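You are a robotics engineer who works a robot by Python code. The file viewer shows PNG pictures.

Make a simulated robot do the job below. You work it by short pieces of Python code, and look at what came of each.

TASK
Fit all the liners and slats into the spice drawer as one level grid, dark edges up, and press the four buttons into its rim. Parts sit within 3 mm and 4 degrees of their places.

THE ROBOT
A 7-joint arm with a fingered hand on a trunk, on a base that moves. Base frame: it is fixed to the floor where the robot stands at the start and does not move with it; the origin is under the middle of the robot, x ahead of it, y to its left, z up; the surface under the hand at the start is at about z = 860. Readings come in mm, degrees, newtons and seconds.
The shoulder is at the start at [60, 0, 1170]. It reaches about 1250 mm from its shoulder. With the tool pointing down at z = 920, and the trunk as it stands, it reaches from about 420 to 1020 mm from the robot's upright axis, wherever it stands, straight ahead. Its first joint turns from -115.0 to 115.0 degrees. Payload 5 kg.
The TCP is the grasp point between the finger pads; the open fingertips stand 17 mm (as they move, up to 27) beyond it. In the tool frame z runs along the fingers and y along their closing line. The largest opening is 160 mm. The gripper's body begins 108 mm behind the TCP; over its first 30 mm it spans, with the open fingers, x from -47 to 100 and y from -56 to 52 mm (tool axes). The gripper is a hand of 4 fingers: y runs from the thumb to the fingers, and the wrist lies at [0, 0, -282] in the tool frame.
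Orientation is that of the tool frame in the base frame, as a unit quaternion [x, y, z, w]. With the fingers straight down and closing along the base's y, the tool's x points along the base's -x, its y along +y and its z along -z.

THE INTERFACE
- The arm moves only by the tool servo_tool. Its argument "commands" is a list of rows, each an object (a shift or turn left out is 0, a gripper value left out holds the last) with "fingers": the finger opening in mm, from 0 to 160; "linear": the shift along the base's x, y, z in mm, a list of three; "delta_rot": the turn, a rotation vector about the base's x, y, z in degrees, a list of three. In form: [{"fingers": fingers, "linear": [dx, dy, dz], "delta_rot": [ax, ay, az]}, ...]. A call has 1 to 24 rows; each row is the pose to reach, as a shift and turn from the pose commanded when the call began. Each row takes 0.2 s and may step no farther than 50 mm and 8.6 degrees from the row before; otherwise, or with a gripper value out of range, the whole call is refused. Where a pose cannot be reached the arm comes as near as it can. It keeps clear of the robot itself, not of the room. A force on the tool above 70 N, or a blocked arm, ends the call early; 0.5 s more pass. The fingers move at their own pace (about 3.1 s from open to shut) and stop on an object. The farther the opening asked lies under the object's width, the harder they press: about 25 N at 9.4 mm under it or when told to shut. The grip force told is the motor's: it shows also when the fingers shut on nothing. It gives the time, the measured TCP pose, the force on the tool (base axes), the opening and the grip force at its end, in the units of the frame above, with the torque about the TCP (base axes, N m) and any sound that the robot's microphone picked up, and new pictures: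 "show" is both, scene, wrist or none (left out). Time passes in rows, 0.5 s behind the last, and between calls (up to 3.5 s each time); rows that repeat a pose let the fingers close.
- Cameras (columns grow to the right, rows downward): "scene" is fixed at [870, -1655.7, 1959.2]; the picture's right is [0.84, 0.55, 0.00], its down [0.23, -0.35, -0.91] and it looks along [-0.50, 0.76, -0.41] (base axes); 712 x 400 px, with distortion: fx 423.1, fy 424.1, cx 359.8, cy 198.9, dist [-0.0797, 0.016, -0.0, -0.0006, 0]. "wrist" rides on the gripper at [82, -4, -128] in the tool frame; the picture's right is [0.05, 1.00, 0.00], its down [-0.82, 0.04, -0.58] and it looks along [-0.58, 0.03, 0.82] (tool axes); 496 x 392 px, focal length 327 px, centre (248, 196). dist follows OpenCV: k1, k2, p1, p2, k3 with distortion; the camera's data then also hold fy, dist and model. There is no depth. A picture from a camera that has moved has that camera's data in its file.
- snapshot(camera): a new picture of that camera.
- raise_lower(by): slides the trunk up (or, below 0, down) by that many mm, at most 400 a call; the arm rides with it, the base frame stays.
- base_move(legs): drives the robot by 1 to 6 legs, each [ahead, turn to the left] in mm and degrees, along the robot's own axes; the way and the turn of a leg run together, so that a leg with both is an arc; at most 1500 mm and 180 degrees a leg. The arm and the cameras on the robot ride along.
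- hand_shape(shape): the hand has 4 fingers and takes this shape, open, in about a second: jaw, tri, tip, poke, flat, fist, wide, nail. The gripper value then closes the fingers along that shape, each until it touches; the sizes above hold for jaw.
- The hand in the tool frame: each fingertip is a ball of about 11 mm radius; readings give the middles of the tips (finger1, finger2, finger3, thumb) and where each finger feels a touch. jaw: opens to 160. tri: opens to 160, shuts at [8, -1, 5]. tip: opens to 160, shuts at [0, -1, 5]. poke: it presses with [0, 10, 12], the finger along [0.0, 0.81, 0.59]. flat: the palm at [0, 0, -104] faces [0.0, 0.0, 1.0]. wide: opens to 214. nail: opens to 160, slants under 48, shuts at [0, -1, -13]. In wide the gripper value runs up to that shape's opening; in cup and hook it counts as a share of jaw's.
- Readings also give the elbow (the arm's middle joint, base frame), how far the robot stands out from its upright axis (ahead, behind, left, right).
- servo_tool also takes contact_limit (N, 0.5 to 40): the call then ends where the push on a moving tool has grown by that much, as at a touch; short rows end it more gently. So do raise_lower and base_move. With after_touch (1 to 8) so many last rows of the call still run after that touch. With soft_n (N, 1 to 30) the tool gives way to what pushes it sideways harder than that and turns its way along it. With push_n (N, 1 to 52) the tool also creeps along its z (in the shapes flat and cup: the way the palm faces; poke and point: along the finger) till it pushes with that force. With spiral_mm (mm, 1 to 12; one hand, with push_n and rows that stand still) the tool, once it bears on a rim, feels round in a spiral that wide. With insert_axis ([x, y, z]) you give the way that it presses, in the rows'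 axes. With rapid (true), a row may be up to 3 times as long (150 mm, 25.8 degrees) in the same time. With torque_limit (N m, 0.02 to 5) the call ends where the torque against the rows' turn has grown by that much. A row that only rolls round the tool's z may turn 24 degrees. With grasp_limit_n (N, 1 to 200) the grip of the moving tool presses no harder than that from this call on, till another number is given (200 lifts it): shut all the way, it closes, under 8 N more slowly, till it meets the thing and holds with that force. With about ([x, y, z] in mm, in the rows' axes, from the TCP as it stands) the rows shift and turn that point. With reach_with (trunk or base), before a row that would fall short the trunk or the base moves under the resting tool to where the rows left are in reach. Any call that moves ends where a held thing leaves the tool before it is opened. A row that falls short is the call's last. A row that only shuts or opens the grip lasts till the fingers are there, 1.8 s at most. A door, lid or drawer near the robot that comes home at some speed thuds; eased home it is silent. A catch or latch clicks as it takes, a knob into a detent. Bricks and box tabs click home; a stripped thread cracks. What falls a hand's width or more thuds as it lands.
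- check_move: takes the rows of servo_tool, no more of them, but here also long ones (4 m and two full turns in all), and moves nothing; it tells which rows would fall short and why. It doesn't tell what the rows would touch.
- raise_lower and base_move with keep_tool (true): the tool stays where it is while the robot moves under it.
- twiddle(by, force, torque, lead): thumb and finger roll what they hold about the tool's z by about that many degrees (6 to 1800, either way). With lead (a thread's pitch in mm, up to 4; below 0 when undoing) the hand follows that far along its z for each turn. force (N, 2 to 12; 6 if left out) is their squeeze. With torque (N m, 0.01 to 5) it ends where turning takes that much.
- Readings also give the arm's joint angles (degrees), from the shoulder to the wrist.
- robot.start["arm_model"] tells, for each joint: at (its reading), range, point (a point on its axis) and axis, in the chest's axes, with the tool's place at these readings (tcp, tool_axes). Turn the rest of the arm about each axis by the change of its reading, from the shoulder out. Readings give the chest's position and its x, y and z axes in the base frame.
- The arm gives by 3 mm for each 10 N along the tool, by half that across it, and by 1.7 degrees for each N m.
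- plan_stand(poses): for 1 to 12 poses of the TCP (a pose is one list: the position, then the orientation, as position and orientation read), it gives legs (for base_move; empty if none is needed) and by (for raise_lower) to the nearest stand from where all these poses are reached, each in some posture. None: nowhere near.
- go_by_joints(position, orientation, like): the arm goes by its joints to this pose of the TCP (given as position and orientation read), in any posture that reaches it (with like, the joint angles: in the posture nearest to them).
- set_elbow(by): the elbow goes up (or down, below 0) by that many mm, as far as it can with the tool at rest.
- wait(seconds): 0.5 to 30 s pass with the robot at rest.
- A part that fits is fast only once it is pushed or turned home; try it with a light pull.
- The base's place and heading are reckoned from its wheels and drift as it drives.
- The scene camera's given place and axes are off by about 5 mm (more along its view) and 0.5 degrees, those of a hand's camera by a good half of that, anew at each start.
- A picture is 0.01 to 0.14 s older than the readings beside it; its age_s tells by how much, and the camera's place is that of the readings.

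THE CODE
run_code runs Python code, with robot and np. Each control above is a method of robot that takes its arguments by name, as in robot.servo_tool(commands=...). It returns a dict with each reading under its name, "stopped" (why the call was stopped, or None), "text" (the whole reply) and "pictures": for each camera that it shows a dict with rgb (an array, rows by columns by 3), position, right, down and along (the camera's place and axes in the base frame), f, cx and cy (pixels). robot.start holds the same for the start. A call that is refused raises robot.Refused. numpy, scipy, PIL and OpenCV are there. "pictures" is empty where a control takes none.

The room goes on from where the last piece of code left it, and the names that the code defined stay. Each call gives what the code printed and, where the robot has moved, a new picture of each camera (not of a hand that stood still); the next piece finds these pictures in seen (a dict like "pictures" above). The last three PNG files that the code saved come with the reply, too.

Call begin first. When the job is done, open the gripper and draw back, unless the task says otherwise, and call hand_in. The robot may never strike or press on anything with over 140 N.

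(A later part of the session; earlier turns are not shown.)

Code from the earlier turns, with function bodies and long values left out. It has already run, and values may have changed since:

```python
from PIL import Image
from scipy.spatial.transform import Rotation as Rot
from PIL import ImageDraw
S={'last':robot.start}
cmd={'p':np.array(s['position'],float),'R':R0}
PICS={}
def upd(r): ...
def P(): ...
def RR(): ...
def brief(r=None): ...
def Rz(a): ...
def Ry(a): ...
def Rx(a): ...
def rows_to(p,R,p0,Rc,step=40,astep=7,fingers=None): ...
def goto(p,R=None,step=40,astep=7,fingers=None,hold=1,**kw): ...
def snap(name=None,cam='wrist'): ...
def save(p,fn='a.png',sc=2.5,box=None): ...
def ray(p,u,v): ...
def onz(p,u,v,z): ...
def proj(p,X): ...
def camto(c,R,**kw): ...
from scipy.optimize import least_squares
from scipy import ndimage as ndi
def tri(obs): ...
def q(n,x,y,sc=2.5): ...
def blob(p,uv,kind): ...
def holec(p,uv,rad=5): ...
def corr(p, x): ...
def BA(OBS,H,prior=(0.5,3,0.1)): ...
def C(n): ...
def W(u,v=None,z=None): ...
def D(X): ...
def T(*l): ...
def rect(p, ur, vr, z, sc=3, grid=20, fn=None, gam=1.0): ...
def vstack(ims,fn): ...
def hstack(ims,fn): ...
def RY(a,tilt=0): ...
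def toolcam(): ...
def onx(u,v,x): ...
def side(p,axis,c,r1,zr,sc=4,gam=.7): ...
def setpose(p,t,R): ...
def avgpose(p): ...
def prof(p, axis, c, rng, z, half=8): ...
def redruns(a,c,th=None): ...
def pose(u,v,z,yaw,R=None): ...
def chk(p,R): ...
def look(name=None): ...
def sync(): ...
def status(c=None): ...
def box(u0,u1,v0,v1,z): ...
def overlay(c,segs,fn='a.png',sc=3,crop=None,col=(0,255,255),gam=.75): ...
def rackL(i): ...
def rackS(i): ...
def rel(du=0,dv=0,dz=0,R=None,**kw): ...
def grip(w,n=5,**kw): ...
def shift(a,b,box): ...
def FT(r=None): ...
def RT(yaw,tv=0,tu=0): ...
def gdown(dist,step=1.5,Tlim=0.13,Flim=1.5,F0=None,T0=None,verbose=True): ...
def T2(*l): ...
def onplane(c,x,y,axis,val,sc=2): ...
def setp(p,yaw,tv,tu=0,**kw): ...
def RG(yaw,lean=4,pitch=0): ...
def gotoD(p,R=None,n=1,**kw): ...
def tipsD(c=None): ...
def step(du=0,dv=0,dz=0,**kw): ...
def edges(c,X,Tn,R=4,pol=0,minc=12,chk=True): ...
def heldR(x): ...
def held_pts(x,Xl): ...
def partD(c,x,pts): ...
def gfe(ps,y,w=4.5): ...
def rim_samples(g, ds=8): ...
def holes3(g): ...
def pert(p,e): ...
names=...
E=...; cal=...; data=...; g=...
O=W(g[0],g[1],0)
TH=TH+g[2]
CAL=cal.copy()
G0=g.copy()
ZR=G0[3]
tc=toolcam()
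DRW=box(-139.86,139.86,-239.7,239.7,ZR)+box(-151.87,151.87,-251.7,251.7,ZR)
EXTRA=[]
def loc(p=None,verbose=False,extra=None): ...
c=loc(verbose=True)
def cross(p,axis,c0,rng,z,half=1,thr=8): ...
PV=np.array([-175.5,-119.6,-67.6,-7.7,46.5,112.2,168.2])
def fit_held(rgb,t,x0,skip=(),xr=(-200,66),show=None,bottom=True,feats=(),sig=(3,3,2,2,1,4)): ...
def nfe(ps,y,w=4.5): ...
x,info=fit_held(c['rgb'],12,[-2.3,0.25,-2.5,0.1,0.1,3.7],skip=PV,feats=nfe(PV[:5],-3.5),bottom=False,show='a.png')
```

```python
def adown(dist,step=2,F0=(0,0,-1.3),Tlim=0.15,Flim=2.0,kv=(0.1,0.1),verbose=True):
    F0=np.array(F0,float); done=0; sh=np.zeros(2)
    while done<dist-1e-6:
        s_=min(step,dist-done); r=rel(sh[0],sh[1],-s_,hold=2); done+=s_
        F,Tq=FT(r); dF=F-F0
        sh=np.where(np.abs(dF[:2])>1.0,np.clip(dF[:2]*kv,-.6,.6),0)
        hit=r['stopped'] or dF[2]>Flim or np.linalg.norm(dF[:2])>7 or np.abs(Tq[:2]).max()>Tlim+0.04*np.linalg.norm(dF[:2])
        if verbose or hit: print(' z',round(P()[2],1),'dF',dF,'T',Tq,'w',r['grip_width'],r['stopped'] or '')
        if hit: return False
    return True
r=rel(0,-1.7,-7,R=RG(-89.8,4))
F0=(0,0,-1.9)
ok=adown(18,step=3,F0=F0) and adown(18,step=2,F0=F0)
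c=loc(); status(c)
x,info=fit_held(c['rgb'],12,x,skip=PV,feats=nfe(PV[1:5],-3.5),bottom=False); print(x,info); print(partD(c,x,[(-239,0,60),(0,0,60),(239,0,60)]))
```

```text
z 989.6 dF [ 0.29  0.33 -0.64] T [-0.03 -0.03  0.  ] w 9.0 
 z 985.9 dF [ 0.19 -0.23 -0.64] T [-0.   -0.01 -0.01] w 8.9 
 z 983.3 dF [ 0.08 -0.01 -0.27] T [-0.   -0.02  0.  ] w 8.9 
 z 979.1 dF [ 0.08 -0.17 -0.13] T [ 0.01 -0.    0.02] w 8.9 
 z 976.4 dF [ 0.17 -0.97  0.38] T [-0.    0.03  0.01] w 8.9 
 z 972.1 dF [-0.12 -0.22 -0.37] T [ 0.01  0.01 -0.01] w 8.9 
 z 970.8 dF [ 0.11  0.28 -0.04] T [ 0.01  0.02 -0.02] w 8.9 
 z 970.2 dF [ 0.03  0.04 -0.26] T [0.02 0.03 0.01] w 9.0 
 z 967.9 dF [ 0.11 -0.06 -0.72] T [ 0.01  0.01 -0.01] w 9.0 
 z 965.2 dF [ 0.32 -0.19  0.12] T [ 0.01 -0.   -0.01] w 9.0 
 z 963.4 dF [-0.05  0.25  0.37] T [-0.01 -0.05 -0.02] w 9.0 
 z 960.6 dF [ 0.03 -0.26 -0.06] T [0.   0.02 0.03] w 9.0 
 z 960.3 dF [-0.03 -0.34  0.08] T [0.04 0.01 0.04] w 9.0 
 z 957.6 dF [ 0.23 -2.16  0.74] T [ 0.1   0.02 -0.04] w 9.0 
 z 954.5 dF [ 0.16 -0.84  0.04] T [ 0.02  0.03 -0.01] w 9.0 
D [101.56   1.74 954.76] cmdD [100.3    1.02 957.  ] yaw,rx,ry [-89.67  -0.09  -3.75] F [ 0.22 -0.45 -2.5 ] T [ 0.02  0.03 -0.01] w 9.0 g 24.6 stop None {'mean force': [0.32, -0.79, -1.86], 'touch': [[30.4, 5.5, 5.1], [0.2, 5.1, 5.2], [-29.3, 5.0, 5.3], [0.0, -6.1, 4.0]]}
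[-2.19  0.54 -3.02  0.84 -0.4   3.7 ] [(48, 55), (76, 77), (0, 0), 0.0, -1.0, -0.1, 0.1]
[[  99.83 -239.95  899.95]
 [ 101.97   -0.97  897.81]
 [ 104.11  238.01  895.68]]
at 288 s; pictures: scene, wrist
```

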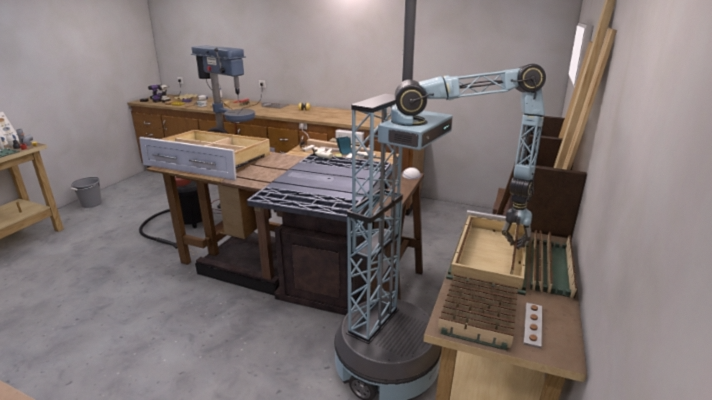

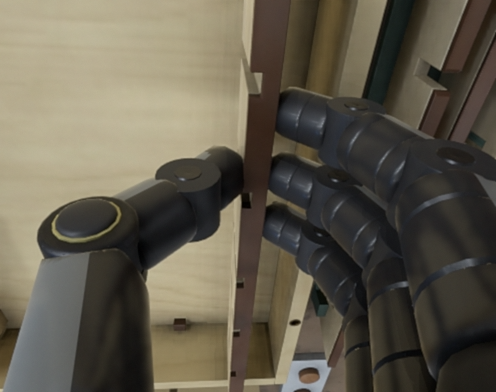

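```python
def crop(rgb,box,sc): 
    im=Image.fromarray((255*(rgb/255.)**.75).astype(np.uint8)).crop(box); return im.resize((im.width*sc,im.height*sc),Image.BICUBIC)
hstack([crop(PICS['L4hold']['rgb'],(215,185,275,392),5),crop(c['rgb'],(215,185,275,392),5),crop(PICS['L4hold']['rgb'],(230,0,295,207),5),crop(c['rgb'],(230,0,295,207),5)],'a.png')
```

```text
at 288 s; pictures: a.png
```

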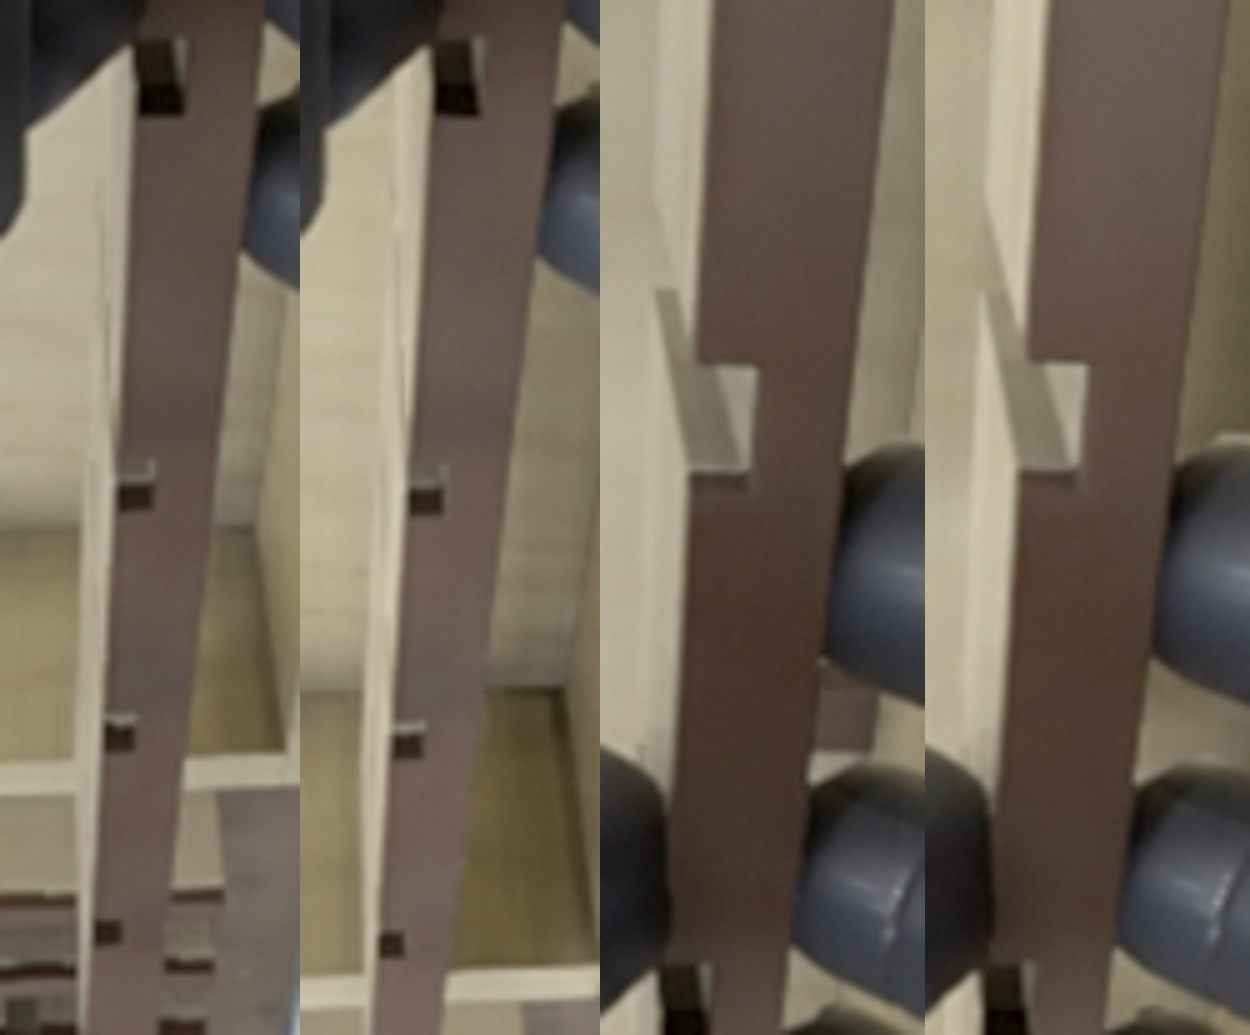

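```python
def turn(ru=0,rv=0,rz=0,**kw):
    R=Rot.from_rotvec(Rz(TH).apply([ru,rv,rz]),degrees=True)*cmd['R']; return goto(cmd['p'],R,**kw)
turn(0.4,0,0.3)
ok=adown(30,step=2.5,F0=F0)
c=loc(); status(c)
x,info=fit_held(c['rgb'],12,x,skip=PV,feats=nfe(PV[1:5],-3.5),bottom=False); print(x,info); print(partD(c,x,[(-239,0,60),(0,0,60),(239,0,60)]))
```

```text
z 953.1 dF [ 0.25 -1.76  0.26] T [ 0.04 -0.02  0.02] w 9.1 
 z 951.0 dF [ 0.19 -2.   -0.29] T [ 0.12 -0.02  0.02] w 9.1 
 z 948.4 dF [ 0.25 -3.69  0.69] T [ 0.17 -0.03 -0.02] w 9.1 
 z 945.3 dF [ 0.1  -0.77 -0.44] T [0.05 0.   0.01] w 9.1 
 z 944.1 dF [ 0.15 -1.22  0.39] T [ 0.05  0.02 -0.01] w 9.1 
 z 941.0 dF [-0.13  0.19 -0.35] T [-0.03 -0.03  0.  ] w 9.1 
 z 937.6 dF [ 0.03  0.21 -0.57] T [-0.01 -0.02  0.  ] w 9.1 
 z 934.8 dF [-0.19  0.65 -0.14] T [0.03 0.01 0.  ] w 9.1 
 z 932.6 dF [-0.15  0.88  0.07] T [-0.01  0.01 -0.05] w 9.1 
 z 930.5 dF [-0.1   0.27  0.61] T [-0.02  0.    0.04] w 9.1 
 z 929.1 dF [-1.68 -0.84  4.14] T [-0.11 -0.16 -0.02] w 9.1 
D [101.67   0.86 929.26] cmdD [100.3    0.15 929.5 ] yaw,rx,ry [-89.67   0.24  -3.83] F [-1.86 -0.65  2.6 ] T [-0.11 -0.16 -0.02] w 9.1 g 24.9 stop None {'mean force': [-1.48, -1.15, 2.24], 'touch': [[29.5, 6.3, 4.5], [-0.1, 4.8, 4.6], [-30.4, 4.4, 4.9], [-0.2, -6.4, 4.0]]}
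[-2.23  0.36 -2.6   0.76 -0.66  3.7 ] [(49, 55), (76, 76), (0, 0), 0.0, -3.0, -0.1, 0.1]
[[ 100.26 -240.84  873.75]
 [ 102.01   -1.85  871.87]
 [ 103.76  237.13  870.  ]]
at 296 s; pictures: scene, wrist
```

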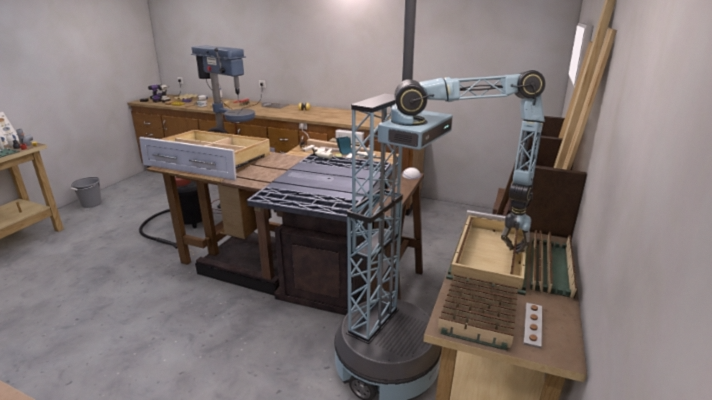

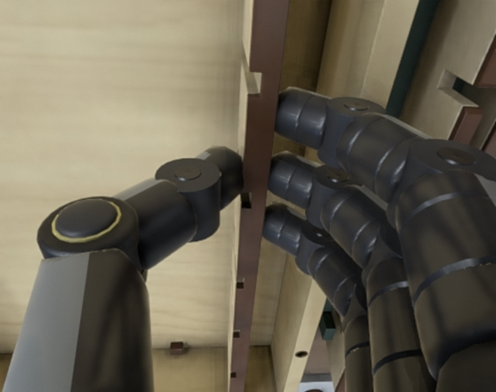

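```python
step(0,0,0.7); r=grip(17,3); step(0,0,14,step=3); step(0,0,50); sync()
Rp=RG(-90,28); r=goto(W(140,0,1010),Rp,fingers=140,hold=10); c=loc(); status(c); cmd['p']=c['t_'].copy()
th=np.array(r['fingertips'][3]); print(th)
def tipto(p,tip,R,**kw): return goto(W(p)-R.apply(tip),R,**kw)
r=tipto([74,-2,945],th,Rp); c=loc(); print(tipsD(c)); 
r=tipto([74,-2,890],th,Rp,step=6,contact_limit=4); c=loc(); status(c); print(tipsD(c)); overlay(c,DRW,sc=2)
```

```text
-> [102.29   0.7  929.  ] F [-2.51  0.62  3.17] T [-0.15 -0.18 -0.03] w 9.1 
-> [102.53   1.88 941.3 ] F [-0.19 -0.19  0.06] T [-0.02 -0.01  0.02] w 18.1 
-> [102.29   0.7  992.2 ] F [-0.25 -0.19  0.46] T [0.03 0.   0.01] w 18.5 
D [ 138.82    0.32 1011.2 ] cmdD [ 140.   -0. 1010.] yaw,rx,ry [-90.     0.07 -27.66] F [-0.43  0.39 -1.1 ] T [ 0.01 -0.01  0.  ] w 140.5 g 0.0 stop None {'mean force': [0.22, -0.22, 0.16]}
[ -0.2 -83.2   3.2]
[[ 220.94   29.6  1019.33]
 [ 219.97   -1.3  1019.02]
 [ 220.65  -31.6  1018.34]
 [  72.85   -1.47  946.23]]
D [146.99  -1.81 931.64] cmdD [145.96  -1.8  931.89] yaw,rx,ry [-90.     0.14 -27.61] F [-0.31 -0.04 -0.7 ] T [ 0.03 -0.02  0.01] w 140.6 g 0.0 stop None {}
[[222.86  29.11 963.28]
 [221.87  -1.79 963.02]
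 [222.54 -32.09 962.38]
 [ 74.74  -2.   890.25]]
at 308 s; pictures: scene, wrist, a.png
```

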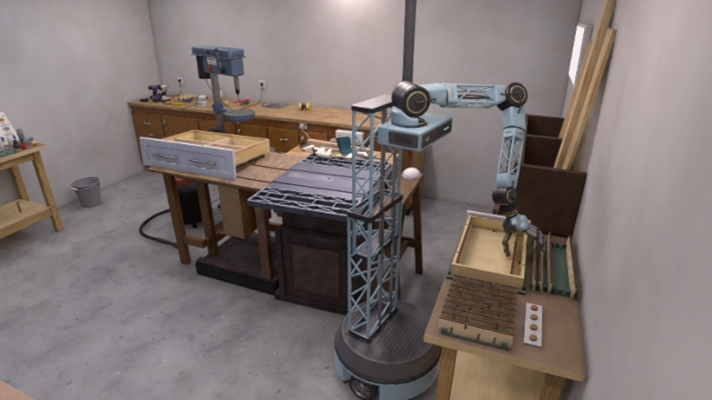

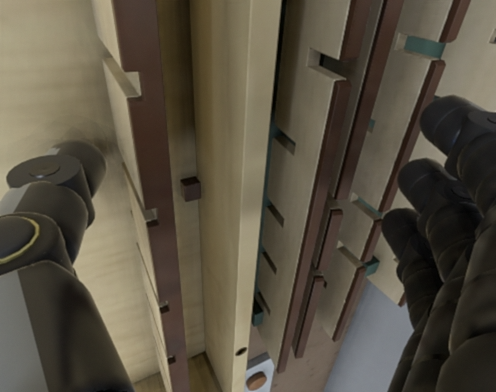

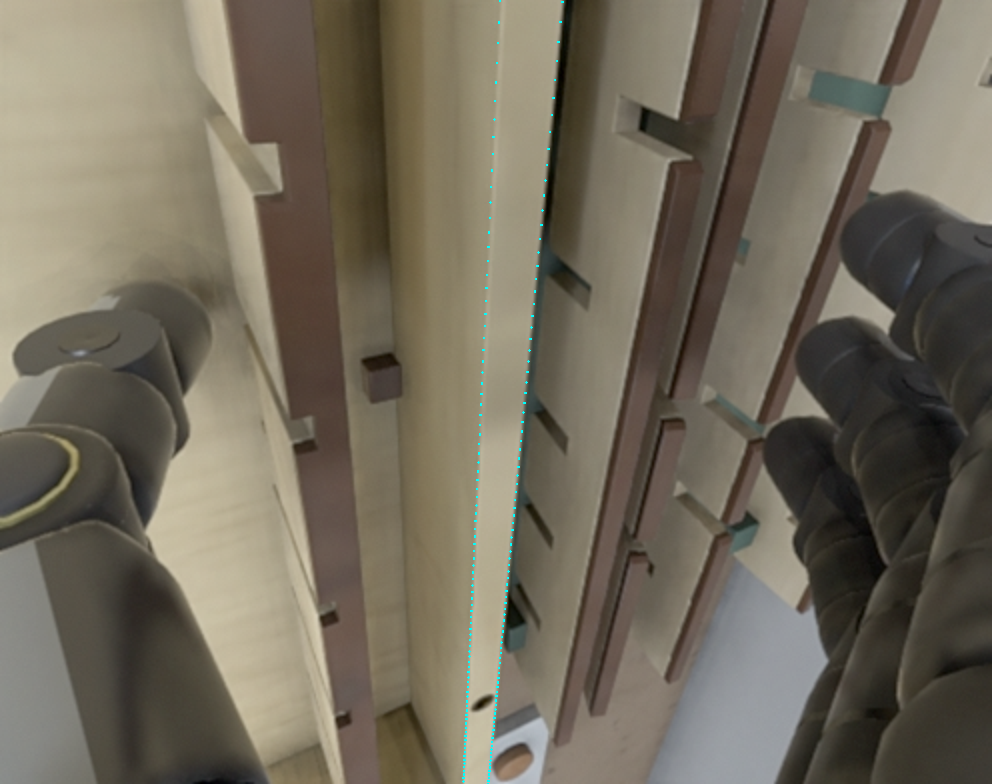

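```python
step(7,3,0,step=3)
for k in range(14):
    F,Tq=step(4 if k<7 else 2,0,0,step=1.5)
    if F[0]<-4.5: break
c=loc(); status(c); print(tipsD(c)); overlay(c,DRW,sc=2)
```

```text
-> [152.91   2.44 931.9 ] F [-0.23  0.08  0.92] T [-0.01  0.02 -0.01] w 140.6 
-> [157.44   1.64 931.3 ] F [ 0.01 -0.05  0.37] T [0.01 0.06 0.01] w 140.6 
-> [161.79   1.48 933.  ] F [-0.16 -0.44  0.4 ] T [-0.01 -0.02  0.02] w 140.2 
-> [164.4    1.27 932.9 ] F [-2.14  0.3   0.17] T [-0.06  0.16 -0.01] w 140.8 
-> [167.48   0.35 932.9 ] F [-3.78  0.64  1.95] T [ 0.05  0.16 -0.05] w 140.8 
-> [173.09   0.35 931.9 ] F [-1.48 -0.21  0.44] T [-0.05  0.07  0.  ] w 140.4 
-> [177.5    0.49 931.1 ] F [-1.16 -0.   -0.33] T [-0.01  0.05  0.01] w 141.0 
-> [180.95   0.42 931.4 ] F [-1.34 -0.37  0.13] T [-0.02 -0.01  0.02] w 141.0 
-> [183.68   1.3  930.6 ] F [-0.46 -0.3   0.13] T [0.02 0.07 0.  ] w 141.2 
-> [184.64   2.03 931.9 ] F [-0.82 -0.22 -0.46] T [0.01 0.02 0.02] w 141.1 
-> [187.17   2.44 930.8 ] F [-0.63 -0.3  -0.14] T [ 0.01  0.04 -0.01] w 140.9 
-> [188.27   1.31 931.5 ] F [-2.02  0.2   0.67] T [-0.02  0.12 -0.03] w 141.2 
-> [189.72   2.44 931.1 ] F [-3.34  1.03  0.81] T [ 0.07  0.18 -0.03] w 141.3 
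-> [190.35   1.5  929.6 ] F [-5.97  1.02 -0.34] T [ 0.02  0.13 -0.02] w 140.8 
D [191.2    1.27 930.58] cmdD [192.96   1.2  931.89] yaw,rx,ry [-90.17   0.14 -27.24] F [-5.55  0.8  -2.  ] T [ 0.02  0.13 -0.02] w 140.8 g 0.0 stop None {'mean force': [-6.05, -0.17, -0.34], 'touch': [None, None, None, [0.7, -75.9, 7.8]]}
[[267.36  31.94 961.77]
 [266.28   1.04 961.47]
 [266.87 -29.25 960.79]
 [117.13   1.14 888.97]]
at 323 s; pictures: scene, wrist, a.png
```

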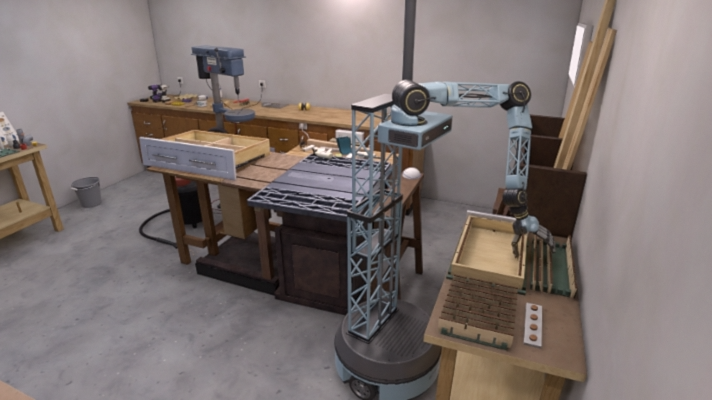

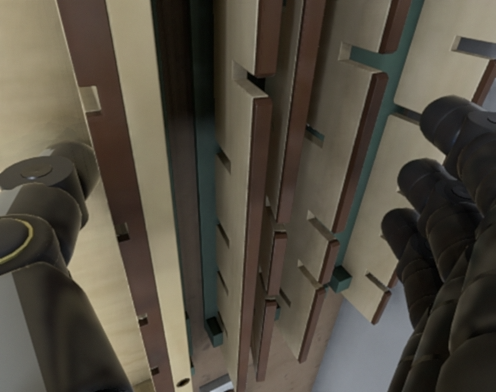

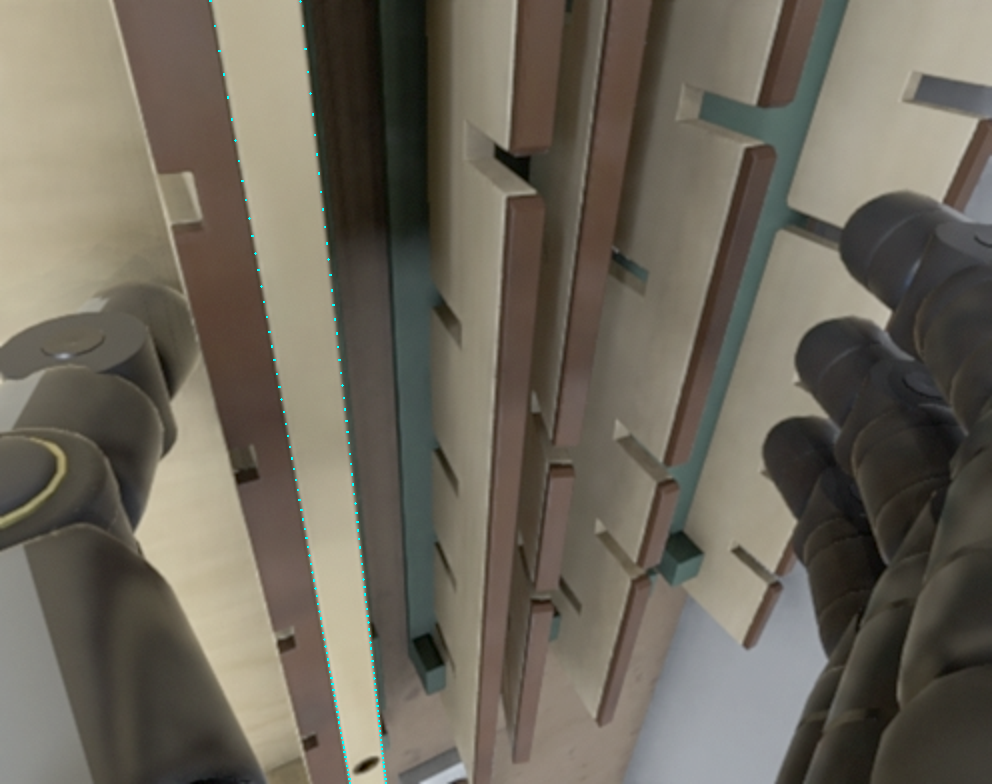

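```python
step(-15,0,0); r=rel(0,0,110); r=goto(W(60,0,1070),RG(-90,0),fingers=160); r=goto(W(0,150,1090),RY(0,33)); c=loc(verbose=True); PICS['t3']=c; status(c); print(S['last']['joint angles'],S['last']['elbow'])
i1=rect(c,(-165,165),(150,290),ZR,sc=4)
r=goto(W(0,-170,1090),RY(0,33)); c=loc(verbose=True); PICS['t4']=c; status(c); print(S['last']['joint angles'],S['last']['elbow'])
i2=rect(c,(-165,165),(-290,-150),ZR,sc=4); hstack([i2,i1],'a.png')
print(T2(('lean3',313,131),('st1',281,33)), onplane(C('lean3'),313,131,'v',251.7), onplane(C('st1'),281,33,'v',251.7))
```

```text
-> [177.54   1.71 931.2 ] F [ 0.13  0.07 -0.09] T [ 0.03 -0.02 -0.01] w 140.0 
loc [ 0.66 -1.1   0.39] [-0.04 -0.03 -0.04] 162 2
D [   3.16  150.66 1088.06] cmdD [   0.  150. 1090.] yaw,rx,ry [ 0.17 -0.26 33.23] F [ 0.29  0.45 -0.1 ] T [ 0.07  0.03 -0.04] w 159.8 g 0.2 stop None {}
[6.9, 84.5, 50.5, 100.5, -53.9, 62.3, -30.9] [560.7, -25.2, 1618.5]
loc [ 0.31 -0.21 -0.33] [-0.   -0.01 -0.01] 226 2
D [   1.56 -167.76 1089.59] cmdD [   0. -170. 1090.] yaw,rx,ry [-0.05 -0.22 33.26] F [-0.55  0.31  0.2 ] T [-0.02 -0.02  0.01] w 159.8 g 0.1 stop None {}
[33.5, 78.0, 42.5, 105.5, -59.8, 65.2, -53.3] [489.8, -252.3, 1670.4]
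(array([-163.82,  252.75,  950.13]), array([0.09, 0.1 ])) [-163.15  251.7   952.95] [-163.07  251.7   952.25]
at 333 s; pictures: scene, wrist, a.png
```

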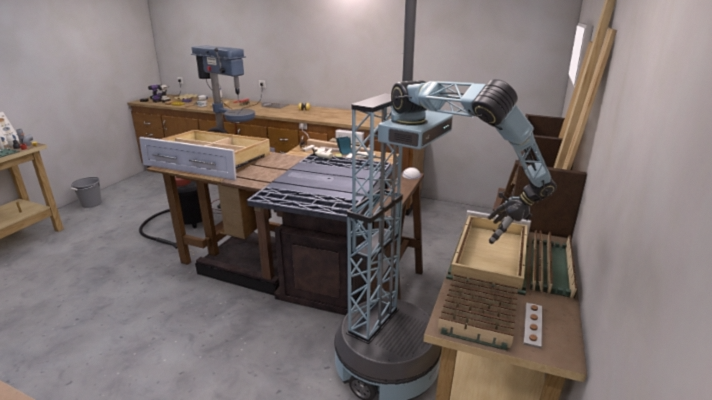

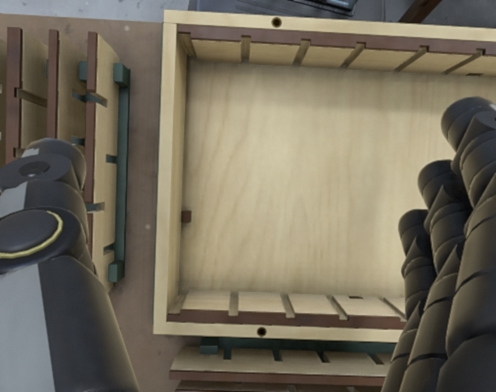

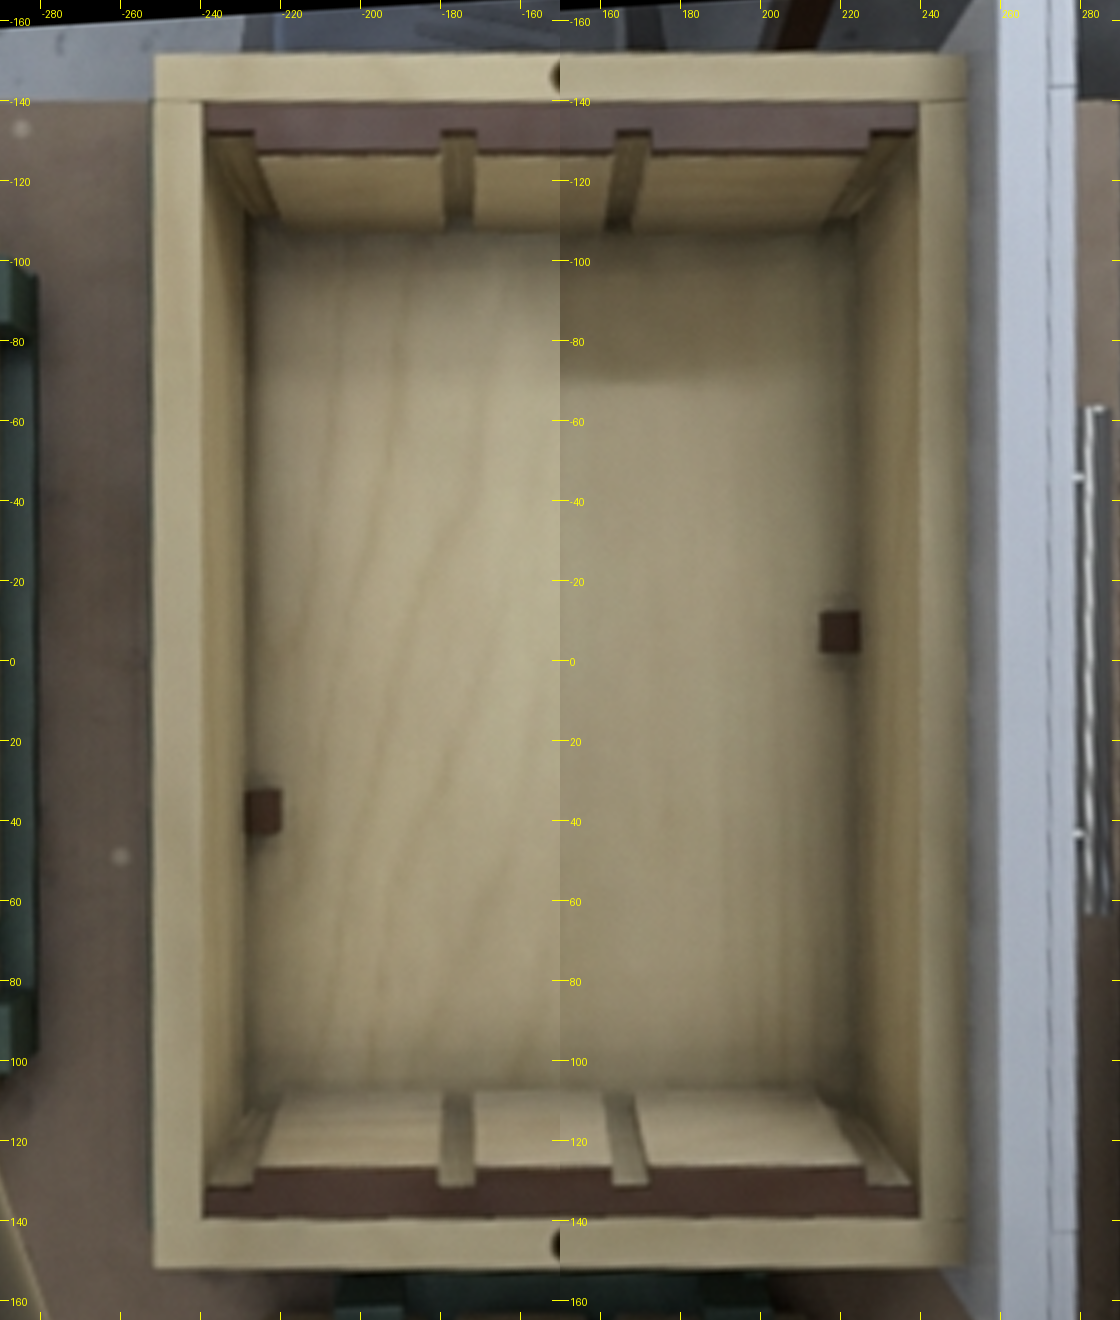

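```python
r=goto(W(0,-460,1075),RY(0,33)); c=look('sr1'); status(c); print(S['last']['joint angles'],S['last']['elbow'])
for u in(-110,110): print(u,cross(c,'v',u,(-620,-310),925.5,half=4,thr=10))
for v in(-499,-463,-427): print(v,cross(c,'u',v,(-140,140),925.5,half=1.5,thr=8))
rect(c,(-145,145),(-625,-305),925.5,sc=3.5,gam=.7,fn='a.png')
```

```text
D [   1.64 -457.78 1076.27] cmdD [  -0. -460. 1075.] yaw,rx,ry [-0.05 -0.13 33.26] F [ 0.65 -0.84  0.1 ] T [-0.   -0.02 -0.01] w 159.8 g 0.0 stop None {}
[48.3, 79.4, 37.3, 86.5, -62.3, 72.5, -82.1] [410.3, -355.6, 1656.9]
-110 [-611.  -603.5 -601.5 -599.2 -575.  -567.9 -566.1 -541.1 -528.4 -503.4 -494.9 -467.5 -465.8 -458.9 -431.8 -430.2 -423.2 -398.3 -396.5 -385.4 -375.8 -362.2
 -360.5 -358.7 -351.5 -346.3 -326.7 -324.9 -322.9 -315.5]
110 [-568.  -566.3 -541.3 -528.5 -519.3 -503.3 -495.  -490.6 -467.4 -459.6 -436.5 -432.  -408.3 -398.3 -362.4 -360.7 -358.9 -327.  -325.2 -323.3 -316. ]
-499 [-131.9  -88.6  -85.6  -84.   -78.6  -77.1  -75.5  -40.7  -38.5  -35.4  -27.6    9.1   11.2   18.3   20.3   22.2   64.9   66.8   70.9   73.5   75.4   77.7]
-463 [-132.    26.9   28.9   37.9   40. ]
-427 [-132.1  -88.5  -85.8  -84.1  -78.5  -75.6  -40.7  -38.3  -29.6  -27.5   65.1   69.6   71.3   73.4   75.4   77.7  131.4]
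at 335 s; pictures: scene, wrist, a.png
```

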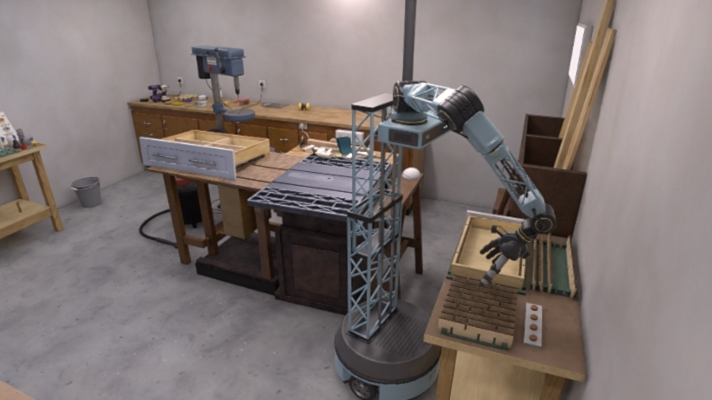

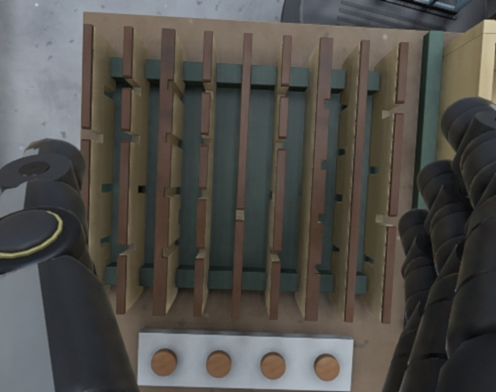

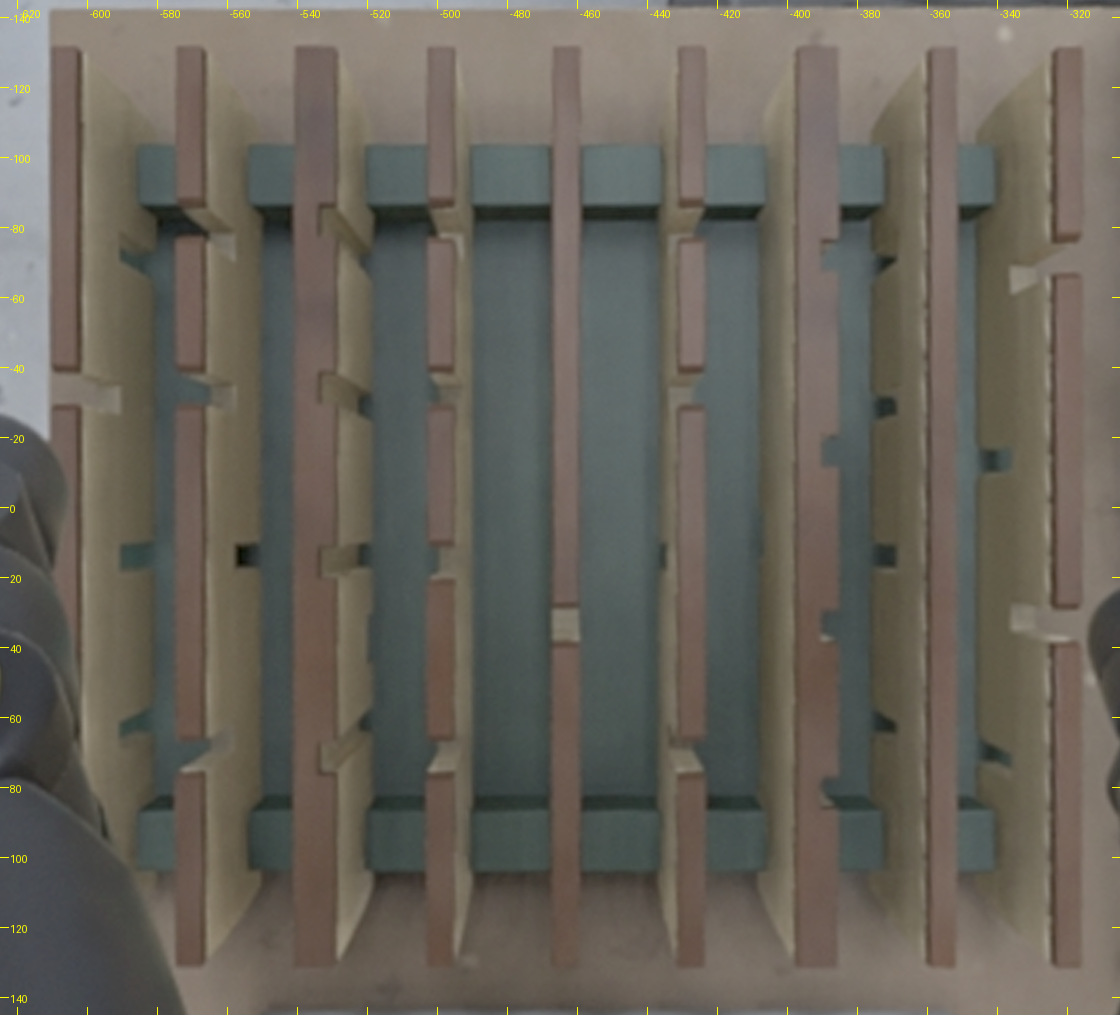

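```python
PU=np.array([-81.7,-33.8,15.9,71.6]); SV=[-607,-571.1,-535.1,-499.2,-463.2,-427.5,-391.6,-355.6,-319.7]
def gotoT(p,R=None,tol=0.6,n=2,useloc=False,**kw):
    r=goto(W(p),R,**kw)
    for i in range(n):
        if r['stopped']: break
        c=loc() if useloc else look(); e=W(p)-c['t_']
        if np.linalg.norm(e)<tol: break
        r=goto(cmd['p']+e*0.9,R); cmd['p']=W(p)
    return r
r=goto(W(4,SV[2],1000),RG(0,4),fingers=14,hold=12)
r=gotoT([4,SV[2],952],RG(0,4)); c=status(); print(tipsD(),S['last']['joint angles'],S['last']['elbow'])
print(cross(c,'v',-45,(-585,-485),925.5,half=2,thr=10))
step(0,0,-19,step=4,contact_limit=5); step(0,0,-5,step=2,contact_limit=6); step(0,0,-4.5,step=1.5,contact_limit=6)
c=status(); print(tipsD(),S['last'].get('touch')); overlay(c,sum([rackS(i) for i in (1,2,3)],[]),sc=2)
```

```text
D [   4.02 -535.54  951.86] cmdD [   4.  -535.1  952. ] yaw,rx,ry [-0.03  3.79  0.11] F [-0.86 -0.24 -0.2 ] T [-0.02  0.    0.  ] w 13.7 g 0.1 stop None {}
[[ -26.18 -518.51  947.63]
 [   4.22 -517.92  946.11]
 [  34.32 -516.76  947.83]
 [   4.1  -554.35  946.8 ]] [65.3, 86.2, 37.5, 89.0, -76.5, 37.7, -87.9] [295.6, -442.9, 1593.0]
[-575.  -566.9 -564.4 -562.7 -546.8 -543.7 -541.3 -529.4 -518.9 -516.1 -509.9 -503.9 -502.2 -495.6 -492.3 -489.9]
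-> [   4.03 -535.84  934.3 ] F [ 0.17 -0.07  0.06] T [-0.02 -0.04 -0.03] w 13.7 
-> [   5.95 -535.92  929.1 ] F [0.07 0.01 0.59] T [ 0.02 -0.01 -0.01] w 14.0 
-> [   6.05 -536.96  926.4 ] F [-0.26  0.36  4.81] T [-0.02 -0.02 -0.02] w 13.2 
D [   5.56 -535.99  926.79] cmdD [   4.  -535.1  923.5] yaw,rx,ry [0.05 3.79 0.06] F [-0.2   0.04  4.9 ] T [-0.02 -0.02 -0.02] w 13.2 g 0.0 stop None {'mean force': [-0.33, 0.3, 4.81], 'touch': [[30.5, 37.1, 3.0], [0.2, 37.5, 2.5], [-30.0, 37.0, 1.3], [0.1, -35.9, -2.4]]}
[[ -24.65 -518.99  922.54]
 [   5.74 -518.37  921.04]
 [  34.84 -518.38  921.62]
 [   5.67 -553.89  921.8 ]] [[30.5, 37.1, 3.0], [0.2, 37.5, 2.5], [-30.0, 37.0, 1.3], [0.1, -35.9, -2.4]]
at 345 s; pictures: scene, wrist, a.png
```

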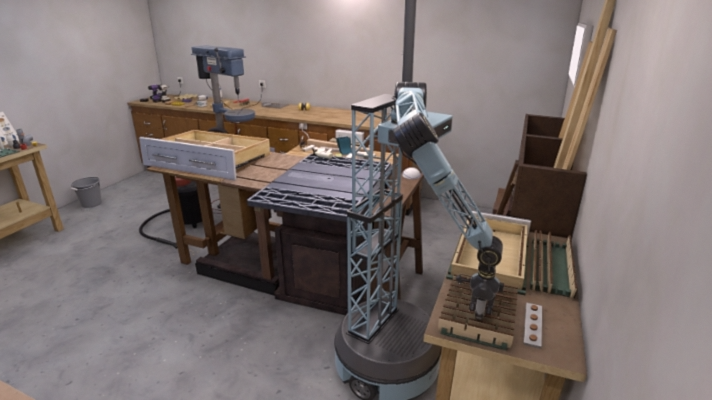

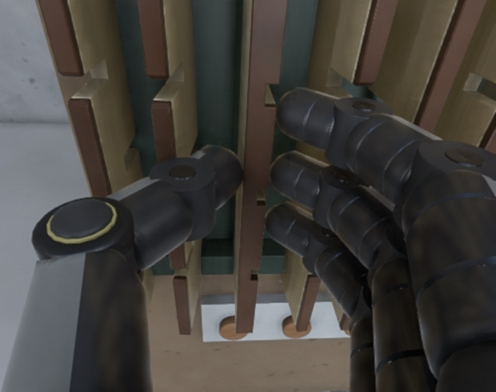

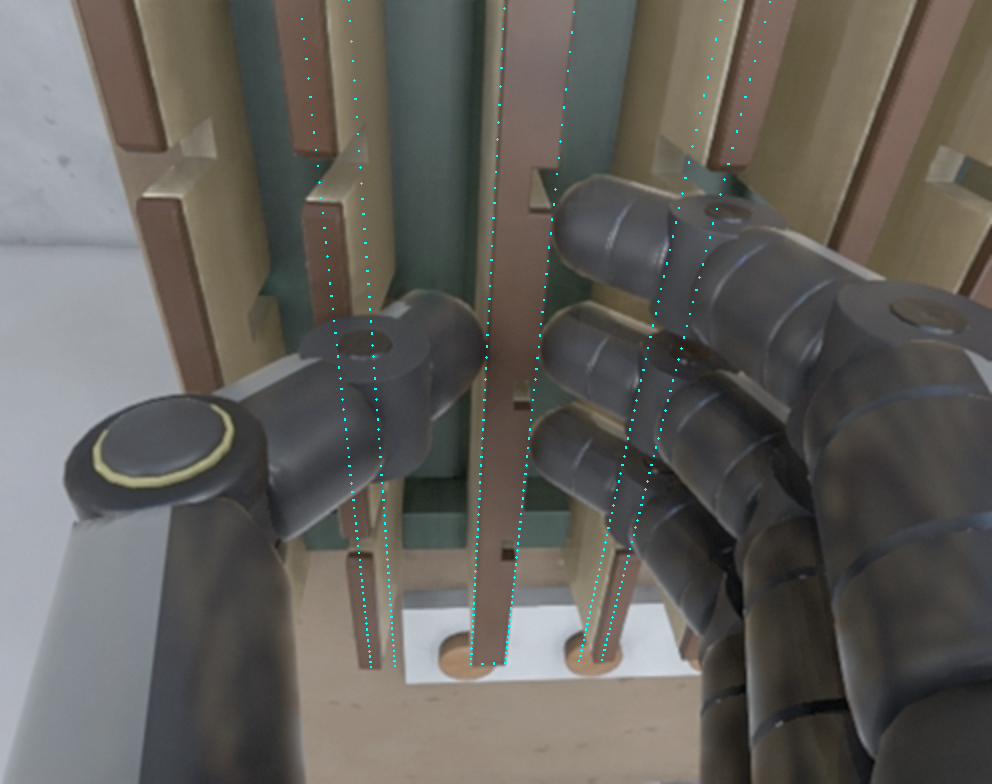

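```python
r=grip(0,4); c=status(); print(tipsD(),r.get('touch'))
# part x axis = tool x = -u at yaw 0
def sfe(ps,y,w=4.5,L=131.75): return [(-L,-1,0)]+[(p_+w,-1,y) for p_ in ps if -110<p_<60]
ps=-PU; x,info=fit_held(c['rgb'],12,[5.5,0.5,0,0,0,4],skip=ps,xr=(-126,66),feats=sfe(ps,3.5)); print(x,info); print(partD(c,x,[(-131.75,0,0),(0,0,0),(131.75,0,0),(0,0,60)]))
step(0,0,10,step=3); step(0,0,25,step=5); c=status()
x,info=fit_held(c['rgb'],12,x,skip=ps,xr=(-126,66),feats=sfe(ps,3.5),show='a.png'); print(x,info); print(partD(c,x,[(-131.75,0,0),(0,0,0),(131.75,0,0),(0,0,60)]))
```

```text
D [   5.96 -536.33  924.19] cmdD [   4.  -535.1  923.5] yaw,rx,ry [0.03 3.75 0.21] F [ 0.63 -0.43 -0.6 ] T [0.03 0.04 0.02] w 9.0 g 25.1 stop None {'mean force': [0.03, 0.24, 1.37], 'touch': [[29.5, 7.1, 5.0], [0.8, 7.9, 4.5], [-29.5, 7.1, 6.1], [0.4, -7.2, 4.9]]}
[[ -23.66 -521.01  919.69]
 [   6.04 -522.08  919.31]
 [  36.04 -522.33  918.78]
 [   6.46 -550.93  920.63]] [[29.5, 7.1, 5.0], [0.8, 7.9, 4.5], [-29.5, 7.1, 6.1], [0.4, -7.2, 4.9]]
[ 5.76  1.25 -1.76  0.12 -0.08  4.46] [(25, 29), (68, 68), (32, 35), 0.2, 0.0, 0.1, -0.8]
[[ 131.95 -535.39  925.76]
 [   0.21 -535.2   926.05]
 [-131.54 -535.02  926.35]
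 [   0.07 -535.95  866.06]]
-> [   5.54 -535.43  934.6 ] F [ 0.1  -0.11 -0.61] T [-0.06 -0.01  0.06] w 9.0 
-> [   5.91 -535.61  958.5 ] F [ 0.48 -0.38 -1.06] T [-0.01 -0.02 -0.03] w 9.0 
D [   5.32 -535.27  959.25] cmdD [   4.  -535.1  958.5] yaw,rx,ry [0.   3.74 0.11] F [ 0.24  0.16 -1.4 ] T [-0.01 -0.02 -0.03] w 9.0 g 25.4 stop None {'mean force': [0.55, -0.28, -1.06], 'touch': [[30.6, 7.6, 5.1], [-0.1, 6.0, 5.2], [-30.3, 5.4, 5.4], [0.3, -5.9, 3.7]]}
[ 5.9   1.3  -1.62  0.22 -0.31  4.85] [(31, 43), (68, 68), (41, 41), 0.0, 0.1, -0.3, -0.2]
[[ 131.16 -534.57  961.43]
 [  -0.58 -534.08  960.97]
 [-132.33 -533.59  960.5 ]
 [  -0.38 -535.24  900.98]]
at 350 s; pictures: scene, wrist, a.png
```

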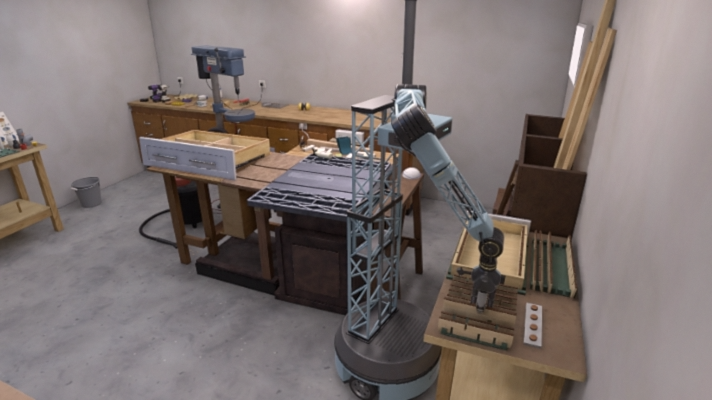

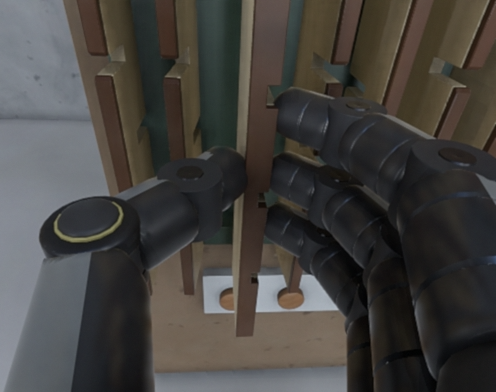

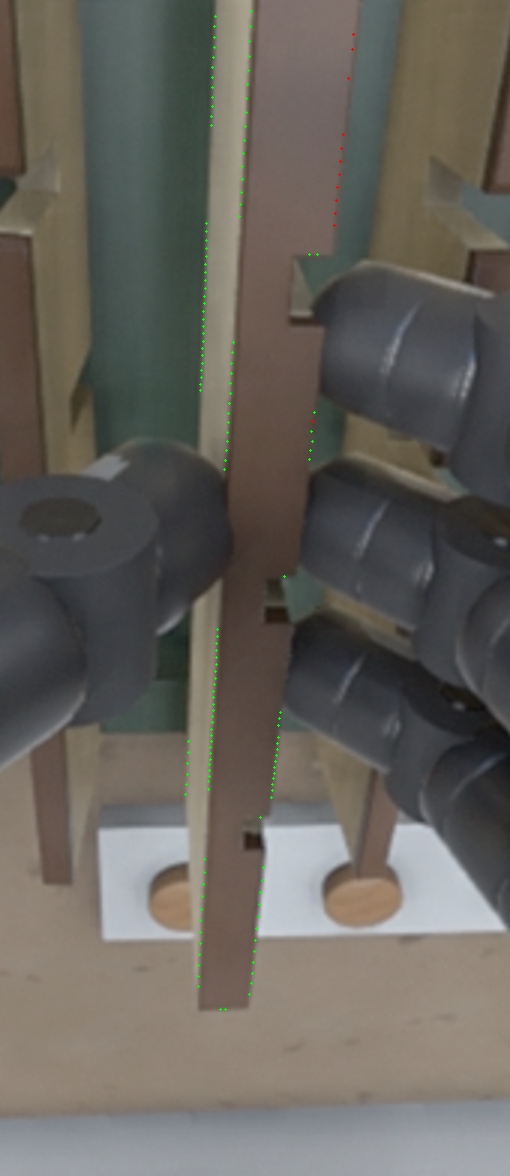

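```python
HP={}
def sethp(t,L,slots,feats,x,xr):
    HP.clear(); HP.update(t=t,L=L,slots=slots,feats=feats,x=np.array(x,float),xr=xr)
def meas(show=None,bottom=True,verbose=True,useloc=True):
    c=loc() if useloc else look()
    x,info=fit_held(c['rgb'],HP['t'],HP['x'],skip=HP['slots'],xr=HP['xr'],feats=HP['feats'],bottom=bottom,show=show,sig=(1,2,1,1.5,0.6,1.5))
    if bottom and info[2][0]<14:
        x,info=fit_held(c['rgb'],HP['t'],HP['x'],skip=HP['slots'],xr=HP['xr'],feats=HP['feats'],bottom=False,show=show,sig=(1,2,1,1.5,0.6,1.5))
    HP['x']=x; L=HP['L']; HP['c']=c
    B=partD(c,x,[(-L,0,60),(0,0,60),(L,0,60),(0,0,0)]); HP['B']=B
    if verbose: print('x',x,info,'\n far',B[0],'mid',B[1],'near',B[2],'top',B[3])
    return B
def align(uv,zb,near_dir,pitch=0.0,n=3,tol=0.25,bottom=True,upright=True):
    """near_dir: drawer direction of the part's +x; pitch>0: far (seen) end lower, degrees"""
    xd=np.array([near_dir[0],near_dir[1],np.tan(np.radians(pitch))],float); xd/=np.linalg.norm(xd)
    yd=np.cross([0,0,-1.],xd); yd/=np.linalg.norm(yd); zd=np.cross(xd,yd)
    Rdes=Rz(TH)*Rot.from_matrix(np.stack([xd,yd,zd],1)); pdes=W(uv[0],uv[1],zb)
    for i in range(n+1):
        B=meas(bottom=bottom,verbose=False); c=HP['c']; x=HP['x']
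        Rp=c['R_']*heldR(x); dR=Rdes*Rp.inv(); pb=W(B[1])
        rv=dR.as_rotvec(degrees=True); ax=Rdes.apply([1,0,0])
        if not upright or (i>0 and abs(rv@ax)<0.5): rv=rv-ax*(rv@ax)
        dR=Rot.from_rotvec(rv,degrees=True)
        ef=B[0]-D(pdes+Rdes.apply([-HP['L'],0,0])); en=B[2]-D(pdes+Rdes.apply([HP['L'],0,0]))
        print(' err far',ef,'near',en,'roll',round(x[5],2),'lean',np.round(B[3]-B[1],1)[:2])
        if i==n or (max(np.abs(ef[:2]).max(),np.abs(en[:2]).max())<tol and max(abs(ef[2]),abs(en[2]))<0.8): break
        newt=pdes+dR.apply(c['t_']-pb)
        r=goto(cmd['p']+(newt-c['t_']),dR*cmd['R'],hold=2)
        if r['stopped']: print(r['stopped']); break
    return B
sethp(12,131.75,ps,sfe(ps,3.5),x,(-126,66))
r=rel(0,0,45,step=10); r=goto(W(5.5,-233.5,1003),step=20,hold=2)
B=align((0,-233.2),936.5,(-1,0)); meas(show='a.png'); overlay(HP['c'],DRW,'b.png',sc=2)
```

```text
err far [ 3.84 -1.06  8.91] near [ 3.85 -1.25  7.59] roll 4.82 lean [-0.3  1.2]
 err far [ 0.94 -0.15  1.13] near [ 0.96  0.02 -2.17] roll 4.25 lean [-0.8 -0.4]
 err far [-0.55 -0.33  1.95] near [-0.5   0.62 -2.64] roll 4.39 lean [-1.  -0.5]
 err far [1.88 0.02 3.17] near [ 1.94  1.16 -1.88] roll 4.52 lean [-1.2 -0.6]
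x [ 4.48  1.37  0.65  0.32 -3.42  4.58] [(32, 52), (67, 68), (42, 53), -0.2, -0.2, 0.4, -0.7] 
 far [ 134.14 -233.24  939.6 ] mid [   2.43 -232.58  936.42] near [-129.28 -231.91  933.24] top [   0.98 -233.16  996.4 ]
at 358 s; pictures: scene, wrist, a.png, b.png
```

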